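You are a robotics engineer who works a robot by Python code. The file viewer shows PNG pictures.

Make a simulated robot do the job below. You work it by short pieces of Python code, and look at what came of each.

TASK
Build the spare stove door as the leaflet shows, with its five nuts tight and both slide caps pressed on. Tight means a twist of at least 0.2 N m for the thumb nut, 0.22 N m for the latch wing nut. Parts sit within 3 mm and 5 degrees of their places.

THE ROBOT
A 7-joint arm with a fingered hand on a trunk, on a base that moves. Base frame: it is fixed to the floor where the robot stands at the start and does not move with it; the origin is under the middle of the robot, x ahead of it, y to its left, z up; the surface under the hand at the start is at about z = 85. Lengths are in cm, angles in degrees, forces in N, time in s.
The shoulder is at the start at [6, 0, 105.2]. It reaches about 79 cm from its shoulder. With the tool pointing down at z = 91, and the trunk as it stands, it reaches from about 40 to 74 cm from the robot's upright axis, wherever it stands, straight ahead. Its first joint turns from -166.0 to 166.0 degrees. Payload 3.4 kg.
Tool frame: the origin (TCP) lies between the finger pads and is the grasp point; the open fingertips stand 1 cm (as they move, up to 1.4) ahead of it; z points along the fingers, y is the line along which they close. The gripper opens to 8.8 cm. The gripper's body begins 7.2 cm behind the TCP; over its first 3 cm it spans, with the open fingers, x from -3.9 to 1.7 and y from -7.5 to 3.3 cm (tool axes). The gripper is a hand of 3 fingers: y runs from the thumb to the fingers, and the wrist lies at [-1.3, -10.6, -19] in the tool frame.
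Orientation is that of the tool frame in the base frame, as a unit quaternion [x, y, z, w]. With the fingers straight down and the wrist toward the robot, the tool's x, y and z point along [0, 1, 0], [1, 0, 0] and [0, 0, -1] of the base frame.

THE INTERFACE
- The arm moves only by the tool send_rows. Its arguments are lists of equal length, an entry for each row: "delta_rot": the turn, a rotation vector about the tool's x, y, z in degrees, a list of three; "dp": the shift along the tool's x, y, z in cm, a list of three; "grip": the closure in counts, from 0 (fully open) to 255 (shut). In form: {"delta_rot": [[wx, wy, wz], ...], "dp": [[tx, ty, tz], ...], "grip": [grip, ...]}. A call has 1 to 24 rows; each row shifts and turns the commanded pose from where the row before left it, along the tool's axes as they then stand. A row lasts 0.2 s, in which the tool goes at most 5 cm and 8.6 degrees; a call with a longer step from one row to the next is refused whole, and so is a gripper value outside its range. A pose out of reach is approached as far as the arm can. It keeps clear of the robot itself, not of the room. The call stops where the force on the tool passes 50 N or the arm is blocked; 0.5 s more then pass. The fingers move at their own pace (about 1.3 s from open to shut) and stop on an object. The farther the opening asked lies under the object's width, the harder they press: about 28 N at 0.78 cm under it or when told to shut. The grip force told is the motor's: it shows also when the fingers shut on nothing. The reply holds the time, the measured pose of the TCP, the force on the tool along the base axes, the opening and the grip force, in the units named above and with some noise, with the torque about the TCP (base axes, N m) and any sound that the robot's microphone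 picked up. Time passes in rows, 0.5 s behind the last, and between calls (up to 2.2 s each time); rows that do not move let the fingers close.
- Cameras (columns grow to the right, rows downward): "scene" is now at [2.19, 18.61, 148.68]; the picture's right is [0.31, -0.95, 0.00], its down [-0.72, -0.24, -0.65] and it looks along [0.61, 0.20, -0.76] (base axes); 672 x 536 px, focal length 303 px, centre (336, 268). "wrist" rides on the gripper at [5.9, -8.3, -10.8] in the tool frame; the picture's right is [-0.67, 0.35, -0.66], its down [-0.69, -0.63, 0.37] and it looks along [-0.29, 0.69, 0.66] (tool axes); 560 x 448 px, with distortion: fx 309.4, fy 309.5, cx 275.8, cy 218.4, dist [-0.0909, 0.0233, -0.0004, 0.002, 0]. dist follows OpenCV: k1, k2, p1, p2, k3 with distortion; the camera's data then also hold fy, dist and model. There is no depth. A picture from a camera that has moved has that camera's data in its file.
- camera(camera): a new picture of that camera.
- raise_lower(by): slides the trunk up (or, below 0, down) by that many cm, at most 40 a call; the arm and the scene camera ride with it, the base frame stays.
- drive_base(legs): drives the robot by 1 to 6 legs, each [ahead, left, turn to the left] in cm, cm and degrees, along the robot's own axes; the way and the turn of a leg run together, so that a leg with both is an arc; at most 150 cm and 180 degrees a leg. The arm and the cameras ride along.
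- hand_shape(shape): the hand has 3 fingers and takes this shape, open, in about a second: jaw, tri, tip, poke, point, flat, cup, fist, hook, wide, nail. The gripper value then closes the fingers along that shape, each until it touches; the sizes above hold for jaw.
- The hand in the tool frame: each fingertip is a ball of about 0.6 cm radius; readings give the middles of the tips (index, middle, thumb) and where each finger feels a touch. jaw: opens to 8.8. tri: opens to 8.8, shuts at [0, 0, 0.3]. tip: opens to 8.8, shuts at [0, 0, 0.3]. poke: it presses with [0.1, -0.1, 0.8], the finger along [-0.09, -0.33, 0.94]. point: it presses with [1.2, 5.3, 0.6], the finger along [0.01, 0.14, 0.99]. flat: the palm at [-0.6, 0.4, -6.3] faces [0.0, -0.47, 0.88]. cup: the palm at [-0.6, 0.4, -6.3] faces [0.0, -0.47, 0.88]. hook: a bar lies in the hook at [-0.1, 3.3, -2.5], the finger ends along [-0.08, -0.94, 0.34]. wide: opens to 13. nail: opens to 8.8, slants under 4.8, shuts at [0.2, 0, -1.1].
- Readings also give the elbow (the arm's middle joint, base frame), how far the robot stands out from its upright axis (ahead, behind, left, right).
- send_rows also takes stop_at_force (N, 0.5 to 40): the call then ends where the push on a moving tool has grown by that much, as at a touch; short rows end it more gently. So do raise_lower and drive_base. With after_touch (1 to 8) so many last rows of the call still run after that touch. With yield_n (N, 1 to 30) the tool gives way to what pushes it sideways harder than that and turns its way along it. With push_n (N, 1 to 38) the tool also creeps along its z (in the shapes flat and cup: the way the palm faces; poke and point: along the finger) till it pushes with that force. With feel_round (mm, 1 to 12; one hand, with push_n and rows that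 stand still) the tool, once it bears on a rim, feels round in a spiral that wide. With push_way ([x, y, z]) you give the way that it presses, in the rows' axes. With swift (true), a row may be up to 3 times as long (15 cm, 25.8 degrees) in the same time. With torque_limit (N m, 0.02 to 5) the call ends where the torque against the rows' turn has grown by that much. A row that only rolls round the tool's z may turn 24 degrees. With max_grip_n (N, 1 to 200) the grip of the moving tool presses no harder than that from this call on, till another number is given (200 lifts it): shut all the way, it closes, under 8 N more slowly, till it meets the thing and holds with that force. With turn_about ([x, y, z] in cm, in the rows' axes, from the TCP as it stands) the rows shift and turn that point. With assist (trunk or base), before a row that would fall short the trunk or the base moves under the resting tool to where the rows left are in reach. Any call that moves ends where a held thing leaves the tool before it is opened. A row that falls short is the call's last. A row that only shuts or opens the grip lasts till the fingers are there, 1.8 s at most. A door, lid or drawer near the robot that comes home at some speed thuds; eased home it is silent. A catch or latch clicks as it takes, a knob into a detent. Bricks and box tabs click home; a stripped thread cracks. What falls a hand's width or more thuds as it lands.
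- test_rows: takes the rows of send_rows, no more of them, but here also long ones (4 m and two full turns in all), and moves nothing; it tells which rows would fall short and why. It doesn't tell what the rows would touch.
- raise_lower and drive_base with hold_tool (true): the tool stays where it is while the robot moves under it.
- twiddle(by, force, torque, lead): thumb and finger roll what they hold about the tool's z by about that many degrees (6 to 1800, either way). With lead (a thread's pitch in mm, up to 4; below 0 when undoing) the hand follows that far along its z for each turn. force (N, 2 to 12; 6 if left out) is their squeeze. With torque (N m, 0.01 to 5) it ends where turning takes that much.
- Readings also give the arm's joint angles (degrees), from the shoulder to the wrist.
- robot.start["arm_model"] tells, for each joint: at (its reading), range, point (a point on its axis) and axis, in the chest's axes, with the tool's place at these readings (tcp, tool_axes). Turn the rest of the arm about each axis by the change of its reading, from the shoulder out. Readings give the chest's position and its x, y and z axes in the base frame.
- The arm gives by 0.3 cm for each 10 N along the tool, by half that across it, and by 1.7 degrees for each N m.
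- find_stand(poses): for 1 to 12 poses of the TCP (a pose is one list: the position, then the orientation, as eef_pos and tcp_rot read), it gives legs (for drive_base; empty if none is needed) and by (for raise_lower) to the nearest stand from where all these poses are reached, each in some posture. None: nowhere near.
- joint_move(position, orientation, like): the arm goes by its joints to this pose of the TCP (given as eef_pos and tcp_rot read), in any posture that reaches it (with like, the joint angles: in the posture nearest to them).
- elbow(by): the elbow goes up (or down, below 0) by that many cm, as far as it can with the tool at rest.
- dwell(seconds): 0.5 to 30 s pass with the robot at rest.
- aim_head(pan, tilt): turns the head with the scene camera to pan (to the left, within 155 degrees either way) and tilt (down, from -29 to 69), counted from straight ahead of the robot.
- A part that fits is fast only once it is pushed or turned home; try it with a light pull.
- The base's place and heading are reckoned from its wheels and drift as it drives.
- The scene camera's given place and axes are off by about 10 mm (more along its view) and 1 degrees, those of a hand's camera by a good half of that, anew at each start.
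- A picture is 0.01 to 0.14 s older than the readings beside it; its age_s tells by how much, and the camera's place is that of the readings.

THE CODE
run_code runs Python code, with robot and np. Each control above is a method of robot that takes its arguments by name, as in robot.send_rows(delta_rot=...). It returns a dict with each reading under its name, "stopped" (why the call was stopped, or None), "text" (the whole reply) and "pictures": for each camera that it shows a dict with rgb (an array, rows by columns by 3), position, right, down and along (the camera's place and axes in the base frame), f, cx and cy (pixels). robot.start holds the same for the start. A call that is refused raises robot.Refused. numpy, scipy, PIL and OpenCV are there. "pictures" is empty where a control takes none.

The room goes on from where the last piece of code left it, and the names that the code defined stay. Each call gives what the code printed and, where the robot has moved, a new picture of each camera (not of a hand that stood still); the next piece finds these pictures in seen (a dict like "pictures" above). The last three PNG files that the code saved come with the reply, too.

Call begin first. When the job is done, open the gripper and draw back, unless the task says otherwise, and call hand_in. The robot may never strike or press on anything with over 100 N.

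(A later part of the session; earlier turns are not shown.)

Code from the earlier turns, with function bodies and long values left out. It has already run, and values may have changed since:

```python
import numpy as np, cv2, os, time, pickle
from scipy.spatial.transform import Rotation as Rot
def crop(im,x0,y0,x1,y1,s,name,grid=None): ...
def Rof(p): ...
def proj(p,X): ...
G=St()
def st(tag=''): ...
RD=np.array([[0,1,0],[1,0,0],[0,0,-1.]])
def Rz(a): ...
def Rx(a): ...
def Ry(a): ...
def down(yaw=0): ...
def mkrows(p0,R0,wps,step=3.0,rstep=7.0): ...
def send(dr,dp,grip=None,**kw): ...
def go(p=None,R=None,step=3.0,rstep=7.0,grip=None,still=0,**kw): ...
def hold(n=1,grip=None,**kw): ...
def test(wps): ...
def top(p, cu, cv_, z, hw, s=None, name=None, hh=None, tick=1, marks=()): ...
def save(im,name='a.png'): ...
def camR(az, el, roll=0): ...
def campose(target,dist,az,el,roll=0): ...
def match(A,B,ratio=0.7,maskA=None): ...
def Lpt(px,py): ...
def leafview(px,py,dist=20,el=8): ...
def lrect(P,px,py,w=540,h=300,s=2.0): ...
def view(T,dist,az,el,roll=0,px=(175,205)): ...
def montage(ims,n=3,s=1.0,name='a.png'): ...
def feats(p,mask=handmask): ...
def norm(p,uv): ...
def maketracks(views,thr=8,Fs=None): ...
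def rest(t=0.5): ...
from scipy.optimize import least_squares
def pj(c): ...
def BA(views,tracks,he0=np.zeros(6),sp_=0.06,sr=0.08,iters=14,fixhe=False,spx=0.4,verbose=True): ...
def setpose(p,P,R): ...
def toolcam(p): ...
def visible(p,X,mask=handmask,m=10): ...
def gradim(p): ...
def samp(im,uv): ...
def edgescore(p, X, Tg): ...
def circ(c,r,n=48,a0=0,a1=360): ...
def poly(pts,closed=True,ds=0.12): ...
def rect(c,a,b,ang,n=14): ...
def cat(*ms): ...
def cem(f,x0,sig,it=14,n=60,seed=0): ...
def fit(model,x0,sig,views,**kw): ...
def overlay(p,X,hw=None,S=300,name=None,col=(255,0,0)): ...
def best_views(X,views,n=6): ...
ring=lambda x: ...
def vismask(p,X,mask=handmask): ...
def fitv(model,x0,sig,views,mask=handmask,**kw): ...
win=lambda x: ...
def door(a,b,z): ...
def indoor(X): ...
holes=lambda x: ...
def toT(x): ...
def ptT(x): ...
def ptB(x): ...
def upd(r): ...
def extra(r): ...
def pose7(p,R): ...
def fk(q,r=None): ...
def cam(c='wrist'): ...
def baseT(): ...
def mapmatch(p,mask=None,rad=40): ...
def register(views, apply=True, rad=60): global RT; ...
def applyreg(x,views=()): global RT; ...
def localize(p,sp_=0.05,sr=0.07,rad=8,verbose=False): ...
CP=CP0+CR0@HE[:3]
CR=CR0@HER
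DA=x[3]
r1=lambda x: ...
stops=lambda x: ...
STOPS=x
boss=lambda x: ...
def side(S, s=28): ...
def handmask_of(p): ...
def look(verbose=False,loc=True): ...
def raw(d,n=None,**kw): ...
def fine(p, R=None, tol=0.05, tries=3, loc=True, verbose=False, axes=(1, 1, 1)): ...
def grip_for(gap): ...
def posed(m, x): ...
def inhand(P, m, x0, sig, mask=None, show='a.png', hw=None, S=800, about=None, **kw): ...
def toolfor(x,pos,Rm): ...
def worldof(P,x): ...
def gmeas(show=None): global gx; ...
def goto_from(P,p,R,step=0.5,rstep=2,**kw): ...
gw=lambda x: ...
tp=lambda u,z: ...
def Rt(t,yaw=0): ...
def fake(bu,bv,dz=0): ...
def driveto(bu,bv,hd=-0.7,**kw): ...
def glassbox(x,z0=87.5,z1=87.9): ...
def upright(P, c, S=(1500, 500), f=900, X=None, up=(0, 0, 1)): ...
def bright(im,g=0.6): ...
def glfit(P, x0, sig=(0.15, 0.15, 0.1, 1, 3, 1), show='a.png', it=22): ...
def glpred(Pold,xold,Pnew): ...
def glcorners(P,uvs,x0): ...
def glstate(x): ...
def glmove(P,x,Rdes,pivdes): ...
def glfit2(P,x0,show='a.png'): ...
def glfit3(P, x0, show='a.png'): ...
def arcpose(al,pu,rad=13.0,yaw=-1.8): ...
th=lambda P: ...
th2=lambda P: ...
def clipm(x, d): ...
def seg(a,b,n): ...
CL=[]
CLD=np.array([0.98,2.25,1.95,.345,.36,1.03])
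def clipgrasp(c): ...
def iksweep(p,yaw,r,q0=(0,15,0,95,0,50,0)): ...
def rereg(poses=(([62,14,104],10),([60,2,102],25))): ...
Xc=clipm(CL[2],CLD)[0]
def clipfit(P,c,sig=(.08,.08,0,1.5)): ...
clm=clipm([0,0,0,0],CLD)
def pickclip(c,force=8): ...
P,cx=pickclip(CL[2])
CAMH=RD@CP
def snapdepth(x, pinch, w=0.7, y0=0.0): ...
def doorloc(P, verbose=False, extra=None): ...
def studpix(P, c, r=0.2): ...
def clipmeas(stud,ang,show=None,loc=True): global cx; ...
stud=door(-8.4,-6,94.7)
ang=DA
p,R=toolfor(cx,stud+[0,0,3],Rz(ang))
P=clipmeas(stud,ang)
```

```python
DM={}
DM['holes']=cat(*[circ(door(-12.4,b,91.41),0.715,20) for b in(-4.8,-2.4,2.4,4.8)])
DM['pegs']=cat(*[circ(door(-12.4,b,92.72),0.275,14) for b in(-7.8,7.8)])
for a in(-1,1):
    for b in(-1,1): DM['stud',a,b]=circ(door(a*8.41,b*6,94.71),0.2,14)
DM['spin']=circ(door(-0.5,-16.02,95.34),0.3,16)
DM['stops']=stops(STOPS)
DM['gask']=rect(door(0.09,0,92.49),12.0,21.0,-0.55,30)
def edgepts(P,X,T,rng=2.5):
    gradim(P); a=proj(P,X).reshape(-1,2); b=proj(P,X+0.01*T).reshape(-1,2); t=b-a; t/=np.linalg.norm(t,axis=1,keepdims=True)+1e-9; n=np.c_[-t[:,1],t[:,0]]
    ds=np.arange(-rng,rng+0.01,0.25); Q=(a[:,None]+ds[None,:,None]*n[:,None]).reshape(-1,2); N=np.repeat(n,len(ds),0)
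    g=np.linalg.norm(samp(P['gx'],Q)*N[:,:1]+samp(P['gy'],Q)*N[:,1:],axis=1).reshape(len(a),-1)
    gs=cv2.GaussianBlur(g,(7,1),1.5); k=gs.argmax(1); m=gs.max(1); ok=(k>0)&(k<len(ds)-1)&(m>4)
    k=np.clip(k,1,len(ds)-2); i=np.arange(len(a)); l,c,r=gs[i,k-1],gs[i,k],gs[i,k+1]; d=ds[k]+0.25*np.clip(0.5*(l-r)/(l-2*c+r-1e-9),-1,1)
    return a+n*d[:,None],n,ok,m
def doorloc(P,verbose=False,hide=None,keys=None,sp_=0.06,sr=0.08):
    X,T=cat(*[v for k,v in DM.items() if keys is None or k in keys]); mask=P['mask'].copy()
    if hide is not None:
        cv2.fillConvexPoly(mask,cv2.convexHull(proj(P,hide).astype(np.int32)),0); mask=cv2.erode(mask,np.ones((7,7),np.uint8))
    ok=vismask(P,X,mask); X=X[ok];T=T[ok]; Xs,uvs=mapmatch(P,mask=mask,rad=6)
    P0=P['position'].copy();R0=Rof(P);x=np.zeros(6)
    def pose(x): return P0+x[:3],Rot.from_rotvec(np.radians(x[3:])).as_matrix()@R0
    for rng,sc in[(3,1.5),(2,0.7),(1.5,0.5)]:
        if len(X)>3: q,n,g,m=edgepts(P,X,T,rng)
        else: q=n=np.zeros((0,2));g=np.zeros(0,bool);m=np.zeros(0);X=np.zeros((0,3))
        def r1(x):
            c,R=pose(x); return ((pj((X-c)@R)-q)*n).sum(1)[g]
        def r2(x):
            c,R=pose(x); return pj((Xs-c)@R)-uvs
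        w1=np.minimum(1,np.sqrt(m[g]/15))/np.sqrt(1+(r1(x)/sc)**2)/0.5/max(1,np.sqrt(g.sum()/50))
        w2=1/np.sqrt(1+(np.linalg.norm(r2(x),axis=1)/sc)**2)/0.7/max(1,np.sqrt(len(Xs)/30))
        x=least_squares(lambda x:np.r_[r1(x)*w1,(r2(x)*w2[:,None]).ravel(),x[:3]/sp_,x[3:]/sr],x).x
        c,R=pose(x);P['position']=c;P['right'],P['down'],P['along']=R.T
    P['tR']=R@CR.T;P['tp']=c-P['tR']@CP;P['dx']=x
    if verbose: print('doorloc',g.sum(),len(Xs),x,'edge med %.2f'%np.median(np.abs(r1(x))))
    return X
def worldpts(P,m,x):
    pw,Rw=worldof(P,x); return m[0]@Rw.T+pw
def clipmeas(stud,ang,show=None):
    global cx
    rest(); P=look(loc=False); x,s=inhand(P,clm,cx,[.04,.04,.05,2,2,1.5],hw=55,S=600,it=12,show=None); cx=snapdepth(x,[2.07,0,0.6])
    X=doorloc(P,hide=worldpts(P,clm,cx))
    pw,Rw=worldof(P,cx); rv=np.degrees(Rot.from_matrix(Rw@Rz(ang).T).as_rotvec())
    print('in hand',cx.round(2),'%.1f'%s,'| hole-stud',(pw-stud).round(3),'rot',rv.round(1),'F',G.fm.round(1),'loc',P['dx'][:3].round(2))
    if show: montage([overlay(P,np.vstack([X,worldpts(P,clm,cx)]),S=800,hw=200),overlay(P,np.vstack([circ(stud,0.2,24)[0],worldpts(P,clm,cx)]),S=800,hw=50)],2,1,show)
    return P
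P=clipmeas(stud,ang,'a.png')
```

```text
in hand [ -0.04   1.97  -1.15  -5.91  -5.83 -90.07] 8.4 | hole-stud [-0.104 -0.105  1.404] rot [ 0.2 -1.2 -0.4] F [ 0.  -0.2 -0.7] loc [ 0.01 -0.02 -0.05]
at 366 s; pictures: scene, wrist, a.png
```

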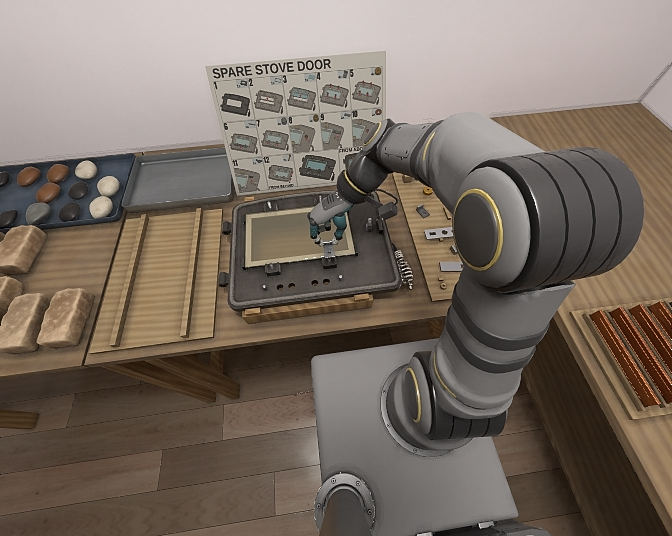

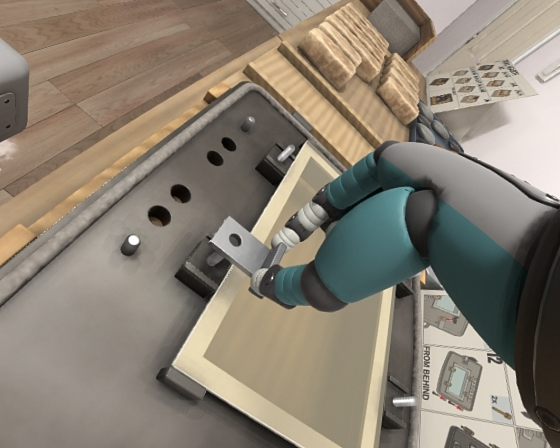

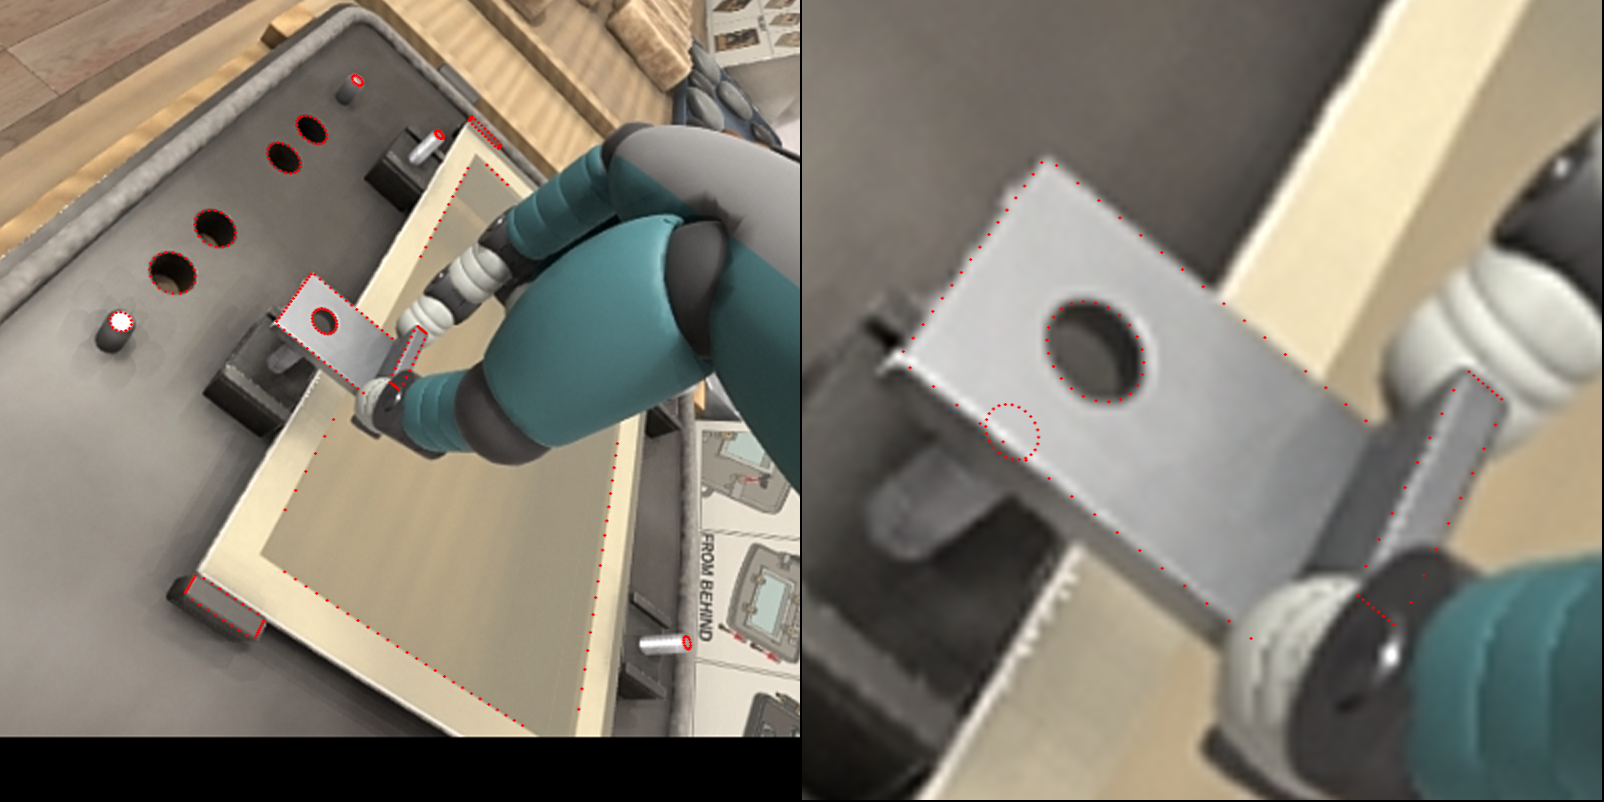

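```python
def clipto(P,dz,**kw):
    goto_from(P,*toolfor(cx,stud+[0,0,dz],Rz(ang)),step=0.25,**kw)
clipto(P,0.55); P=clipmeas(stud,ang)
pw=worldof(P,cx)[0]
if np.abs(pw-stud)[:2].max()>0.07: clipto(P,0.5); P=clipmeas(stud,ang)
clipto(P,-0.3,stop_at_force=3); st(); P=clipmeas(stud,ang,'a.png')
```

```text
in hand [ -0.04   1.96  -1.16  -6.    -5.84 -90.18] 8.0 | hole-stud [-0.039  0.04   0.438] rot [ 0.3  0.1 -0. ] F [-0.4 -0.   0.2] loc [ 0.04 -0.   -0.03]
 p [53.39 22.3  95.33] yaw 89.4 tilt 7.6 F [-0.2 -0.   0.1] T [0.03 0.01 0.02] gap 1.37 gf 7.5 stop: None touch: [[0.05, 1.01, 0.26], -, [0.05, -0.99, 0.23]]
in hand [  0.1    1.85  -1.29  -1.98   9.79 -92.01] 3.9 | hole-stud [ 0.143  0.238 -0.391] rot [-7.  12.7 -1.4] F [ 1.5 -0.1  0.5] loc [ 0.04 -0.04 -0.02]
at 369 s; pictures: scene, wrist, a.png
```

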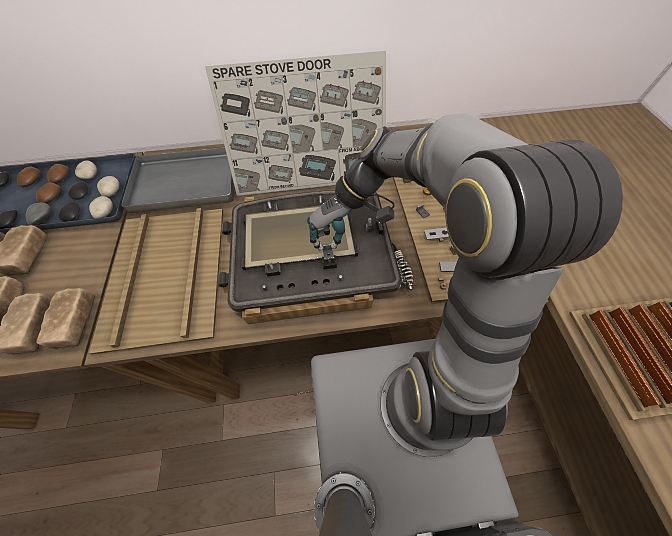

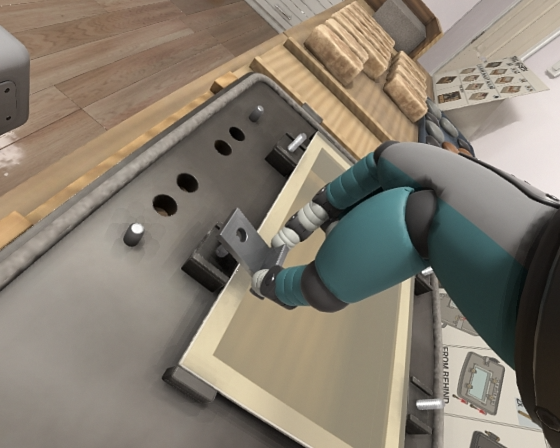

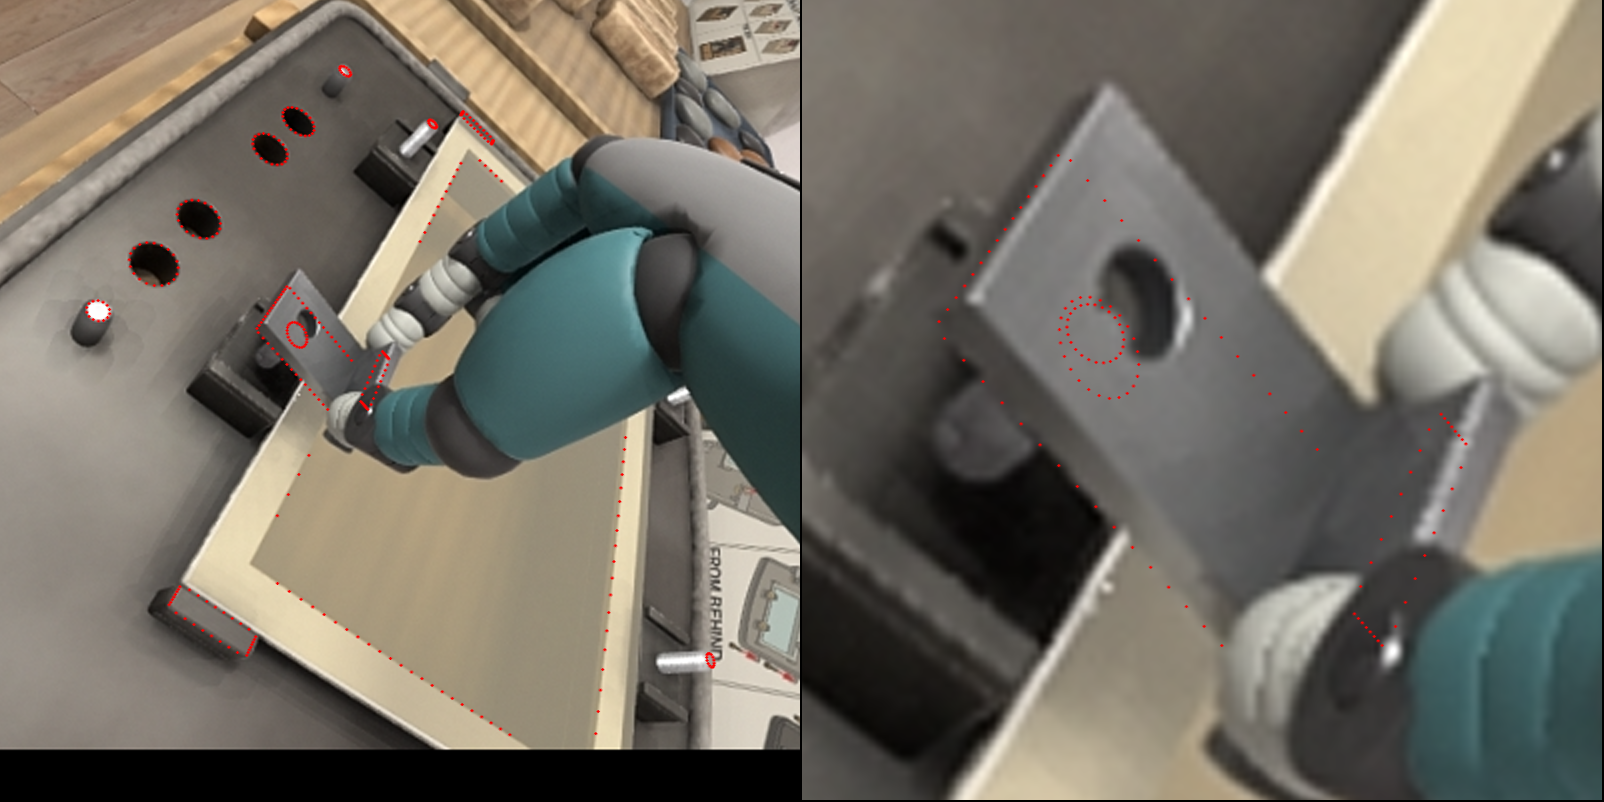

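```python
def pivoted(x,a,piv=np.array([2.07,0,0.6])):
    R=Rot.from_rotvec(np.radians(x[3:6])).as_matrix(); c=x[:3]+R@piv; R2=R@Ry(a)
    return np.r_[c-R2@piv,np.degrees(Rot.from_matrix(R2).as_rotvec())]
def cliphand(P,x0,angs=(-8,0,8,16,24)):
    res=[inhand(P,clm,pivoted(x0,a),[.04,.04,.05,2,2,1.5],show=None,it=9,n=40) for a in angs]
    x,s=max(res,key=lambda r:r[1]); x,s=inhand(P,clm,x,[.02,.02,.02,1,1,1],show=None,it=8,n=40)
    return snapdepth(x,[2.07,0,0.6]),s
def clipmeas(stud,ang,show=None,P=None):
    global cx
    if P is None: rest(); P=look(loc=False)
    cx,s=cliphand(P,cx)
    X=doorloc(P,hide=worldpts(P,clm,cx))
    pw,Rw=worldof(P,cx); rv=np.degrees(Rot.from_matrix(Rw@Rz(ang).T).as_rotvec())
    print('in hand',cx.round(2),'%.1f'%s,'| hole-stud',(pw-stud).round(3),'stud in clip',(Rw.T@(stud-pw)).round(2),'rot',rv.round(1),'F',G.fm.round(1),'loc',P['dx'][:3].round(2))
    if show: montage([overlay(P,np.vstack([X,worldpts(P,clm,cx)]),S=800,hw=200),overlay(P,np.vstack([circ(stud,0.2,24)[0],worldpts(P,clm,cx)]),S=800,hw=50)],2,1,show)
    return P
cx=np.array([-0.04,1.96,-1.16,-6,-5.84,-90.18]); P=clipmeas(stud,ang,'a.png',P); print(G.tips)
```

```text
in hand [ -0.07   2.07  -0.48   8.2    8.49 -88.93] 6.3 | hole-stud [0.043 0.065 0.441] stud in clip [ 0.1  -0.07 -0.43] rot [ 0.5 18.3  1.2] F [ 1.5 -0.1  0.5] loc [0.01 0.   0.01]
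[[ 0.    1.29  0.32]
 [-0.68 -0.18 -4.9 ]
 [-0.16 -1.42  0.28]]
at 369 s; pictures: a.png
```

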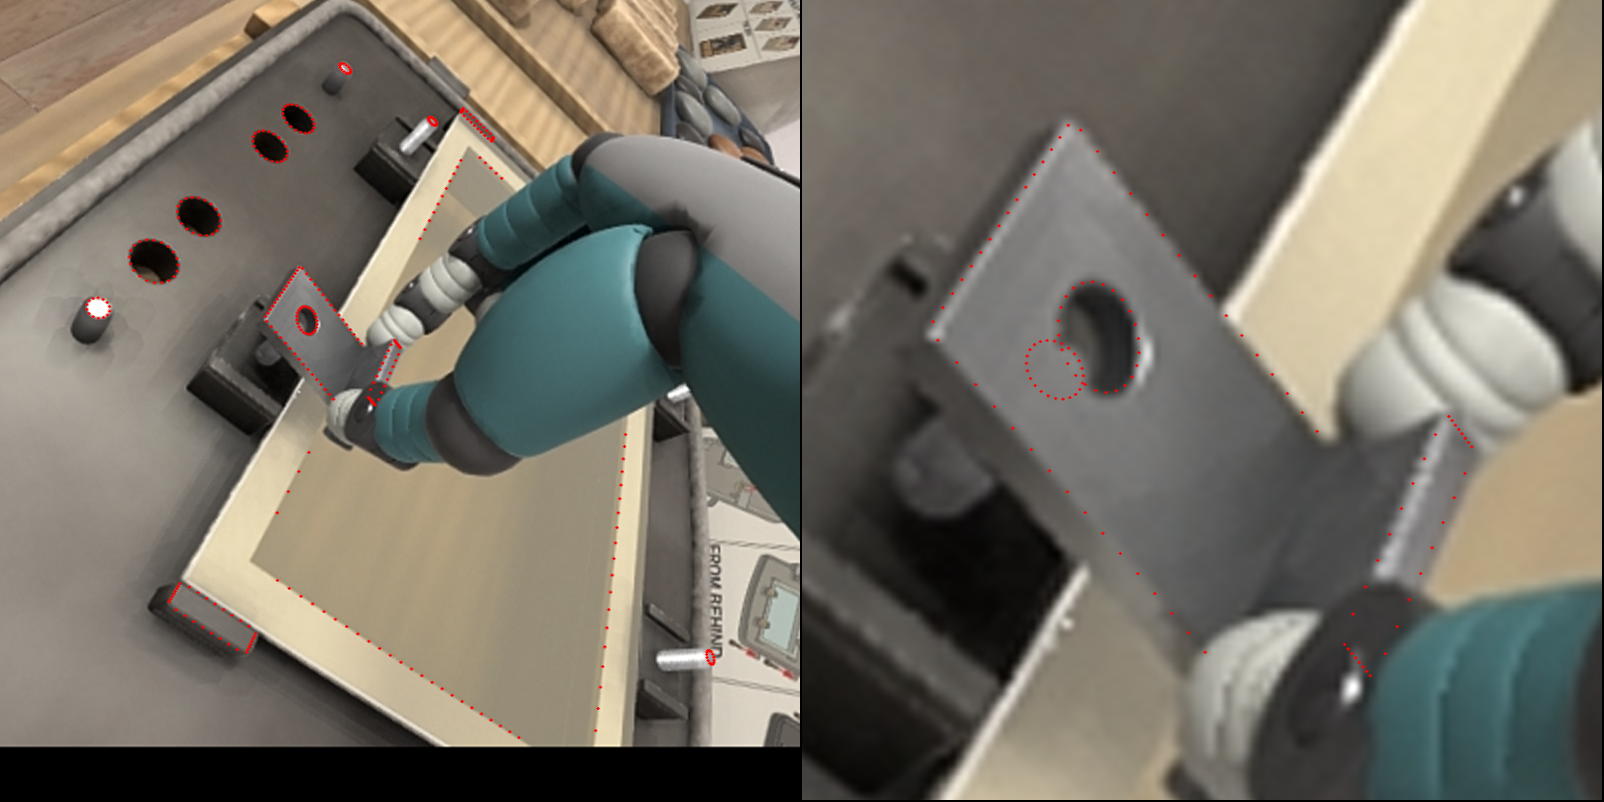

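```python
raw([0,0,0.35],n=2); P=clipmeas(stud,ang)
clipto(P,0.55,rstep=3); P=clipmeas(stud,ang)
def clipcentre(P,dz=0.5,tol=0.04,n=5):
    for k in range(n):
        pw,Rw=worldof(P,cx); e=pw-0.15*Rw[:,2]-stud; rv=np.degrees(Rot.from_matrix(Rw@Rz(ang).T).as_rotvec())
        if np.abs(e[:2]).max()<tol and np.abs(rv).max()<3 and abs(e[2]+0.15-dz)<0.15: break
        if np.abs(rv).max()>2.5: clipto(P,dz)
        else: raw([-e[0],-e[1],(dz-e[2]-0.15) if abs(e[2]+0.15-dz)>0.1 else 0],n=1)
        P=clipmeas(stud,ang)
    return P
P=clipcentre(P)
raw([0,0,-0.45],n=3,stop_at_force=3); P=clipmeas(stud,ang,'a.png')
```

```text
in hand [ -0.05   2.02  -0.93  -1.8   -0.93 -89.8 ] 7.4 | hole-stud [-0.015  0.106  0.376] stud in clip [ 0.05 -0.1  -0.37] rot [-0.1  5.9  0.6] F [ 0.1 -0.3 -0.3] loc [ 0.01  0.   -0.02]
in hand [  0.93   1.8   -0.41  44.07  68.5  -98.02] 7.4 | hole-stud [0.178 0.937 0.996] stud in clip [ 1.21 -0.49 -0.46] rot [-14.   70.9 -21.8] F [ 0.2 -0.2 -0.1] loc [ 0.05  0.04 -0.04]
in hand [  0.52   1.95  -0.33  44.1   51.1  -89.61] 3.7 | hole-stud [-0.197 -0.242  0.338] stud in clip [ 0.33  0.22 -0.24] rot [ 0.7 22.1  4.9] F [ 0.7 -1.   0.6] loc [ 0.04 -0.02 -0.03]
in hand [  0.49   2.27  -0.26  33.26  45.84 -93.63] 2.6 | hole-stud [ 0.017 -0.235  0.395] stud in clip [ 0.04  0.24 -0.39] rot [-1.2  7.7  1.8] F [ 0.1  0.1 -0.5] loc [ 0.04 -0.05 -0.04]
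code24:10: RuntimeWarning: invalid value encountered in scalar divide
  X,T=model(x); return sum(edgescore(p,X[o],T[o]).sum() for p,o in zip(views,oks) if o.sum()>1)/N
in hand [  0.68   1.4    2.39  59.77  65.43 -79.18] nan | hole-stud [-0.671 -0.429  3.031] stud in clip [ 2.39  0.32 -2.  ] rot [-1.9 36.8  8. ] F [-0.1  0.4 -0.2] loc [ 0.01 -0.06 -0.01]
in hand [  0.33   1.94   2.53  53.14  53.61 -84.05] 7.3 | hole-stud [ 0.836 -0.969  2.623] stud in clip [ 0.12  0.93 -2.76] rot [ 1.9 17.4  8.6] F [ 0.2  0.3 -0.1] loc [ 0.03 -0.06 -0.08]
in hand [  0.37   2.05   2.35  41.78  56.43 -88.18] 7.5 | hole-stud [ 2.031 -0.858  2.136] stud in clip [-1.71  1.08 -2.31] rot [-4.6  7.9  1.9] F [-0.3  0.3 -0. ] loc [ 0.06 -0.04 -0.05]
in hand [  0.34   2.37   2.47  30.9   55.55 -87.98] 8.5 | hole-stud [ 1.74  -0.903  1.607] stud in clip [-1.74  1.18 -1.43] rot [-10.3   0.3   0.7] F [-0.2  0.  -0.3] loc [ 0.01 -0.08 -0.07]
at 395 s; pictures: scene, wrist, a.png
```

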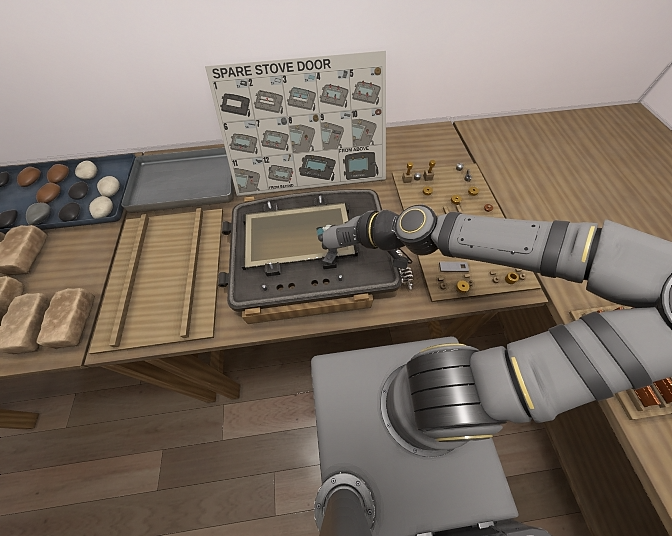

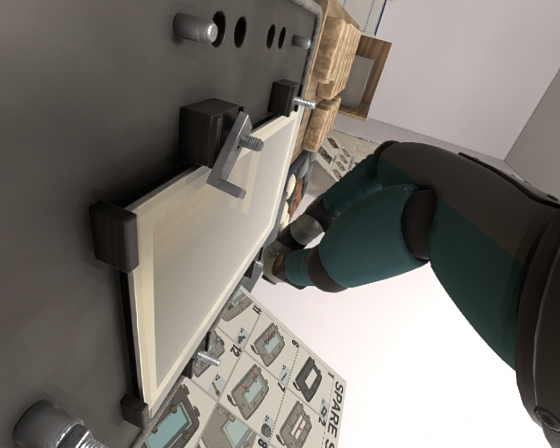

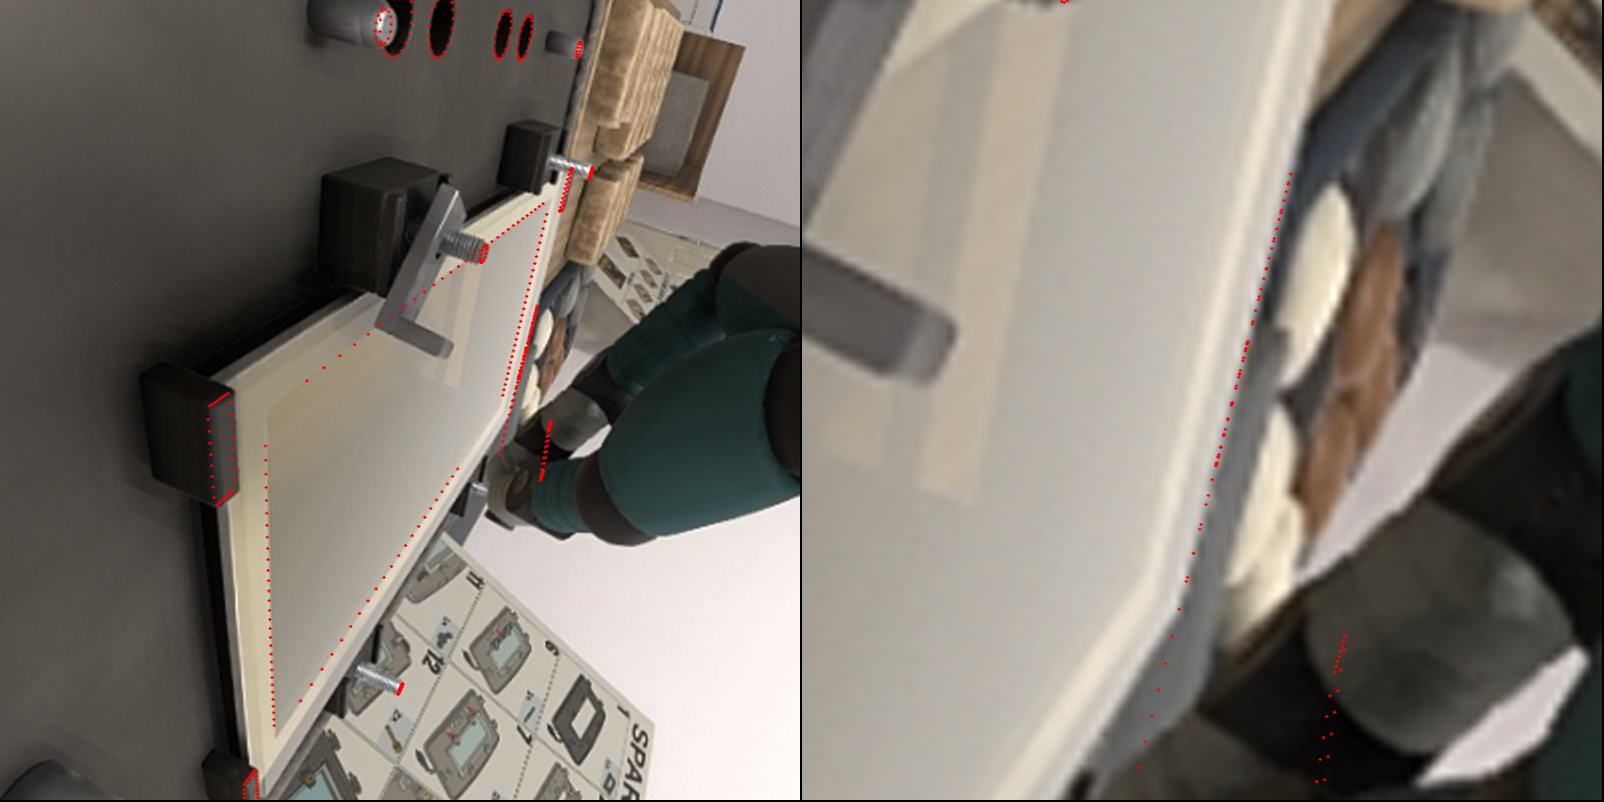

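```python
st(); print(G.r['text']); print(fk(G.q)[2].round(1)); print(G.R)
for l in G.log[-32:]: print(l[0],l[1].round(1),l[2].round(1),l[3])
print([ (p['id'],p['q'].round(0).tolist()) for p in G.pics[-9:]])
upd(robot.aim_head(pan=-70,tilt=55)); S=cam('scene'); crop(S,0,0,672,536,2,'a.png');
```

```text
p [56.3  21.71 96.79] yaw 102.2 tilt 53.9 F [-1.  -0.   0.6] T [-0.   -0.01  0.  ] gap 0.0 gf 8.2 stop: None mean force: [-0.21, -0.04, -0.3]
clock: 394.6
eef_pos: [44.12, 41.03, 96.79]
tcp_rot: [-0.262, 0.852, 0.137, 0.432]
ft_force: [-0.9, -0.4, 0.6]
mean force: [-0.21, -0.04, -0.3]
torque: [0.0, -0.01, 0.0]
finger_gap: 0.0
finger_force: 8.2
shape: tip
fingertips: [[0.23, 0.34, 0.26], [-0.72, -0.24, -4.93], [-0.39, -0.37, 0.18]]
joint angles: [94.5, 53.8, 98.3, 146.7, 6.4, 7.1, -137.7]
elbow: [25.51, -1.63, 120.88]
trunk travel left (down, up): [-52.4, 6.6]
robot x, y, heading: [10.89, 14.4, 21.5]
stands out: [42.4, 26.4, 26.1, 28.5]
chest position: [10.68, 14.66, 105.1]
chest axes: [[0.9302, 0.3671, 0.0006], [-0.3671, 0.9302, -0.0002], [-0.0006, 0.0, 1.0]]
head pan, tilt: [-8.0, 57.9]
[[ 21.4   9.8  89.8]
 [ 21.4   9.8 105.1]
 [ 20.9   3.5 109.7]
 [ 23.  -11.2 120.9]
 [ 31.7  -6.  118.1]
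 [ 44.5   8.1 109. ]
 [ 48.   13.2 105.7]]
[[-0.577 -0.212  0.789]
 [-0.119  0.977  0.175]
 [-0.808  0.007 -0.589]]
353.6 [ 51.7 -13.4  87.2] [ 0.7 -0.3 -0.1] None
354.1 [ 51.7 -13.4  87.2] [ 0.9 -0.6  0.9] None
355.1 [ 51.7 -13.4  87.2] [ 0.4 -0.5 -0.2] None
356.4 [ 51.7 -13.4  87.2] [0.2 0.4 0.7] None
357.9 [ 51.5 -13.3  89.7] [-0.1 -0.7 -0.8] None
358.4 [ 51.5 -13.3  89.7] [-0.2 -0.7 -0.4] None
359.7 [ 51.5 -13.3  99.2] [ 0.4 -0.3 -0.3] None
363.3 [53.5 22.3 98.6] [-0.2  0.7  0.5] None
363.8 [53.5 22.2 98.7] [-0.3  0.6 -0.6] None
365.1 [53.1 22.1 97.1] [-0.5  0.5 -1.3] None
365.6 [53.1 22.1 97.1] [-0.2  0.5 -0.6] None
366.1 [53.1 22.1 97.1] [-0.6 -0.4 -1.5] None
367.3 [53.2 22.2 96. ] [-0.1  0.  -0.6] None
367.8 [53.2 22.2 96. ] [ 0.8 -0.1 -0.1] None
368.8 [53.4 22.3 95.3] [-0.2 -0.   0.1] None
369.3 [53.4 22.3 95.3] [1.3 0.1 1.6] None
370.0 [53.3 22.3 95.8] [0.7 0.2 0.2] None
370.5 [53.4 22.3 95.8] [ 0.1  0.2 -0.2] None
371.2 [53.2 22.1 96.1] [ 0.4 -0.5 -0.4] None
371.7 [53.1 22.1 96.1] [-0.8 -0.4 -0.4] None
378.1 [52.5 21.6 96.5] [1.1 0.1 0.7] stopped in row 23: the held thing left the tool; the commanded pose is now the measured one
378.6 [52.5 21.6 96.5] [ 0.1 -0.8  0.8] None
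380.7 [52.8 21.7 96.8] [0.6 0.4 0.9] stopped in row 8: the held thing left the tool; the commanded pose is now the measured one
381.2 [52.8 21.7 96.8] [ 0.7 -0.6  0.4] None
382.7 [53.3 21.8 96.9] [-0.3 -0.5  0.3] None
383.2 [53.3 21.8 96.9] [ 1.1 -0.5  0.1] None
389.4 [55.1 21.7 97.3] [-0.4  0.7 -0.5] None
389.9 [55.1 21.7 97.3] [ 0.8 -0.2 -0.3] None
392.3 [56.4 21.6 97.2] [-0.4  0.1  0.3] None
392.8 [56.4 21.6 97.2] [ 0.6 -0.6 -0.2] None
394.1 [56.3 21.7 96.8] [-0.5 -0.4  0.3] None
394.6 [56.3 21.7 96.8] [-1.  -0.   0.6] None
[(166, [4.0, 12.0, 8.0, 115.0, 41.0, 65.0, -106.0]), (167, [4.0, 12.0, 8.0, 115.0, 41.0, 65.0, -105.0]), (168, [5.0, 7.0, 8.0, 120.0, 43.0, 60.0, -109.0]), (169, [101.0, 45.0, 105.0, 145.0, 14.0, 23.0, -128.0]), (170, [102.0, 47.0, 106.0, 147.0, 13.0, 19.0, -130.0]), (171, [101.0, 48.0, 105.0, 146.0, 12.0, 18.0, -131.0]), (172, [97.0, 52.0, 101.0, 147.0, 8.0, 12.0, -136.0]), (173, [95.0, 53.0, 99.0, 146.0, 7.0, 8.0, -137.0]), (174, [94.0, 54.0, 98.0, 147.0, 6.0, 7.0, -138.0])]
at 396 s; pictures: scene, wrist, a.png
```

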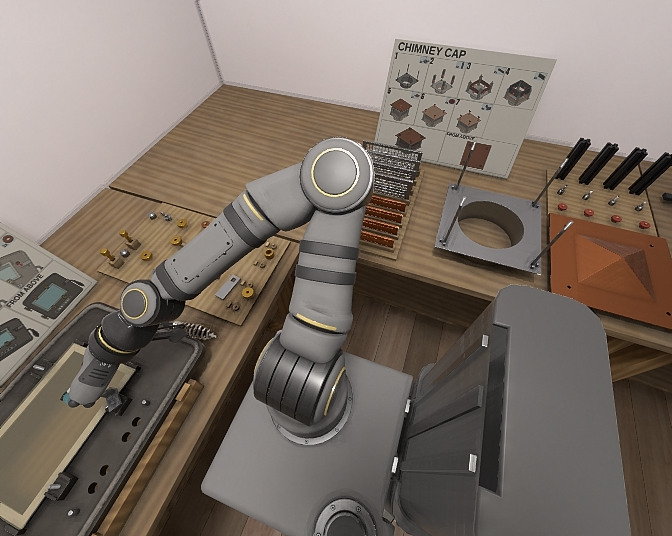

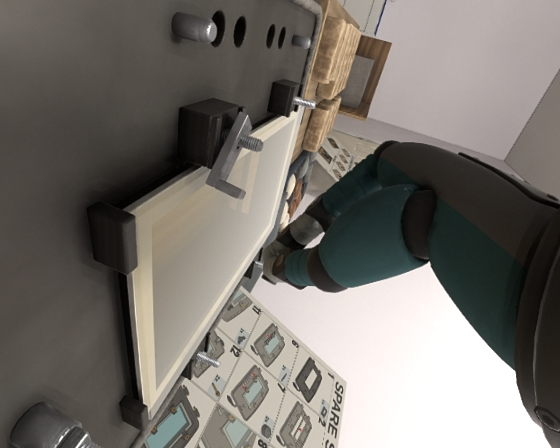

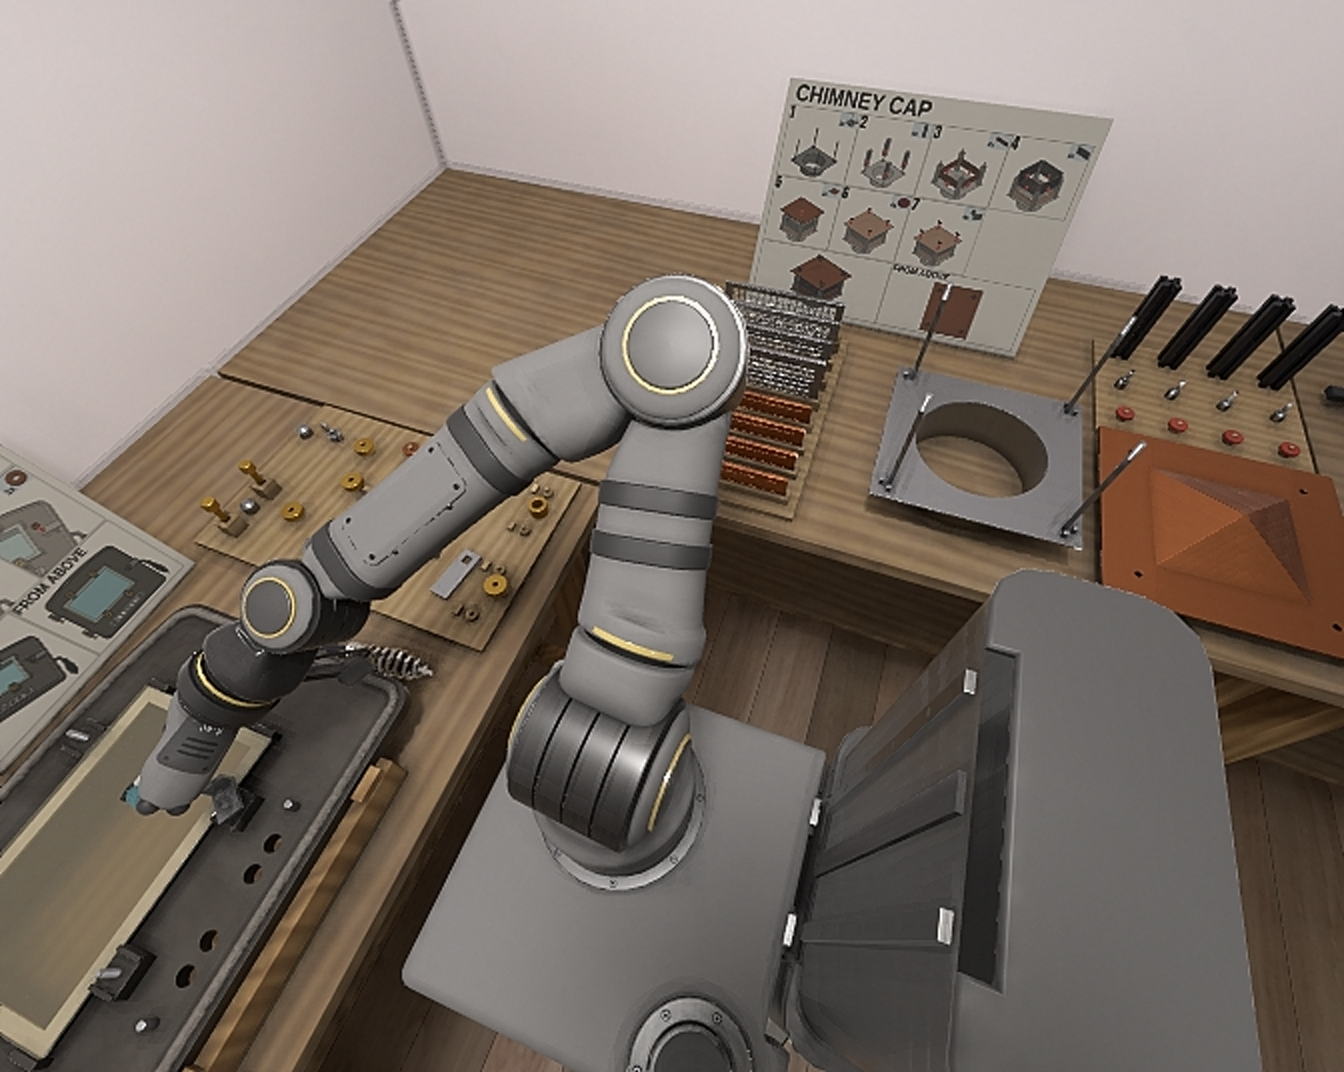

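```python
upd(robot.aim_head(pan=-8,tilt=58))
raw([2,0,7],n=4); go([60,20,105],down(60),rstep=6); st(); print(G.q)
go([59,16,104],down(20),rstep=6); st(); print(G.q)
vs=[]
for p,y in[([56,20,100],20),([54.5,21,99],70)]:
    go(p,down(y)); rest(); P=look(loc=False); doorloc(P,True); vs.append(P)
x0=np.r_[stud[:2],93.85,0,23,DA]
x,s=fitv(lambda x:posed(clm,x),x0,[.05,.05,.15,3,3,4],vs,it=18);print(x,indoor(x),s)
montage([overlay(p,posed(clm,x)[0],S=700,hw=55) for p in vs],2)
```

```text
p [ 60.24  19.84 105.08] yaw 59.9 tilt 0.3 F [-0.6 -0.2 -0.5] T [ 0.01 -0.   -0.01] gap 0.0 gf 8.6 stop: None 
[105.7  -7.1 102.9 107.2  46.2  60.8 -82. ]
 p [ 58.98  15.95 103.89] yaw 19.7 tilt 0.4 F [ 0.4 -0.1 -0.2] T [ 0.01 -0.    0.  ] gap 0.0 gf 7.9 stop: None 
[127.   17.2 136.8 123.9  -7.   32.2  -8.5]
doorloc 216 263 [ 0.043  0.106 -0.012  0.029 -0.038 -0.095] edge med 0.27
doorloc 309 76 [ 0.031 -0.002  0.006 -0.02   0.031 -0.051] edge med 0.24
[ 51.219  22.2    93.558   0.984  21.92  -28.96 ] [-8.371 -5.943 93.558] 5.058458893920224
at 409 s; pictures: scene, wrist, a.png
```

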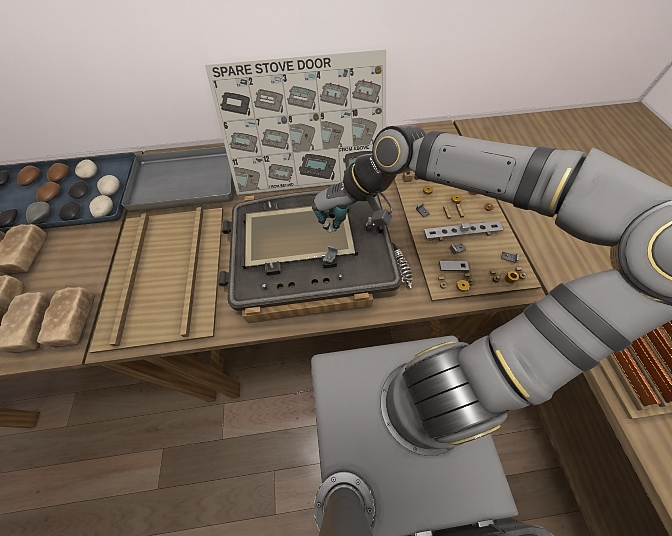

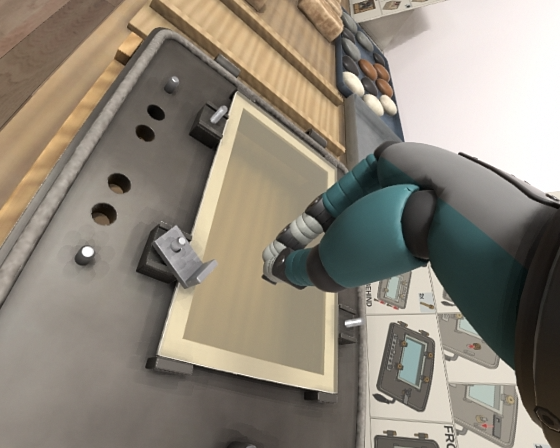

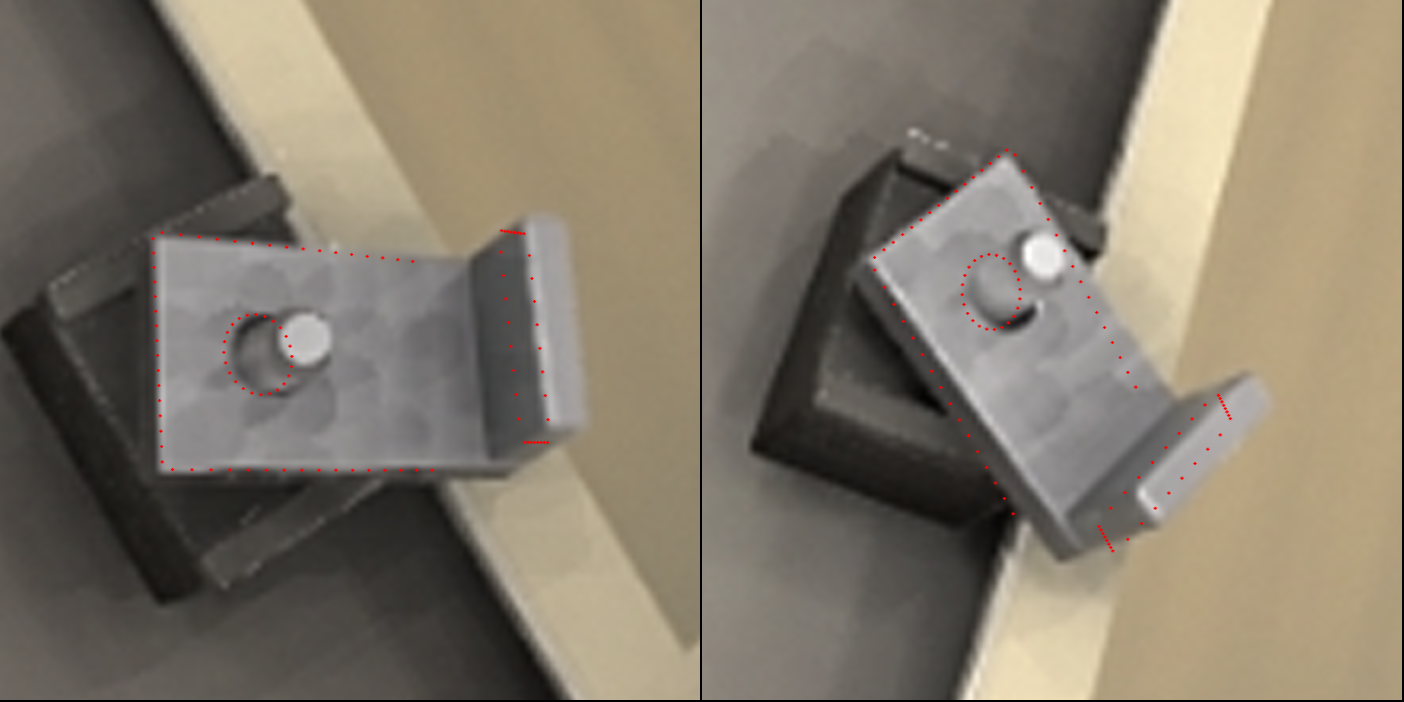

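```python
go([58,15,112],down(10))
def jmove(p,R,like):
    q=pose7(p,R); upd(robot.joint_move(position=q[:3],orientation=q[3:],like=like)); st(); print(G.q)
jmove([60,14,112],down(10),[0,5,0,100,0,50,0])
_cem=globals().get('_cem',cem)
def cem(f,x0,sig,**kw):
    x0=np.array(x0,float);sg=np.array(sig,float)+1e-9
    def g(x):
        v=f(x); return (v if np.isfinite(v) else 0)-0.3*(np.maximum(0,np.abs(x-x0)/sg-3)**2).sum()
    return _cem(g,x0,sig,**kw)
def goto_from(P,p,R,step=0.5,rstep=2,maxd=6,maxa=12,**kw):
    a=np.degrees(np.linalg.norm(Rot.from_matrix(P['tR'].T@R).as_rotvec())); d=np.linalg.norm(p-P['tp'])
    assert a<=maxa and d<=maxd, ('move too large',d,a)
    dr,dp=mkrows(P['tp'],P['tR'],[(p,R)],step,rstep); return send(dr,dp,**kw)
best=None
for t in(15,22,28):
  for r in(-5,5):
    x0=np.r_[stud[:2],93.9,np.degrees(Rot.from_matrix(Rz(-30)@Ry(t)@Rx(r)).as_rotvec())]
    x,s=fitv(lambda x:posed(clm,x),x0,[.05,.05,.1,2,2,2],vs,it=12)
    if best is None or s>best[1]:best=(x,s)
x,s=best;print(x,indoor(x),s,Rot.from_rotvec(np.radians(x[3:])).as_euler('ZYX',degrees=True)); xc=x
montage([overlay(p,posed(clm,x)[0],S=700,hw=55) for p in vs],2)
```

```text
p [ 60.    14.1  111.98] yaw 10.0 tilt 0.1 F [-0.4  0.2  0.5] T [-0.06  0.02  0.  ] gap 0.0 gf 8.3 stop: None 
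[  1.7 -13.4   3.8 110.1   8.2  46.9 -11.9]
[ 51.262  22.149  93.724  -6.311   9.634 -30.271] [-8.327 -5.994 93.724] 5.699996678921556 [-30.936   7.528  -8.564]
at 415 s; pictures: scene, wrist, a.png
```

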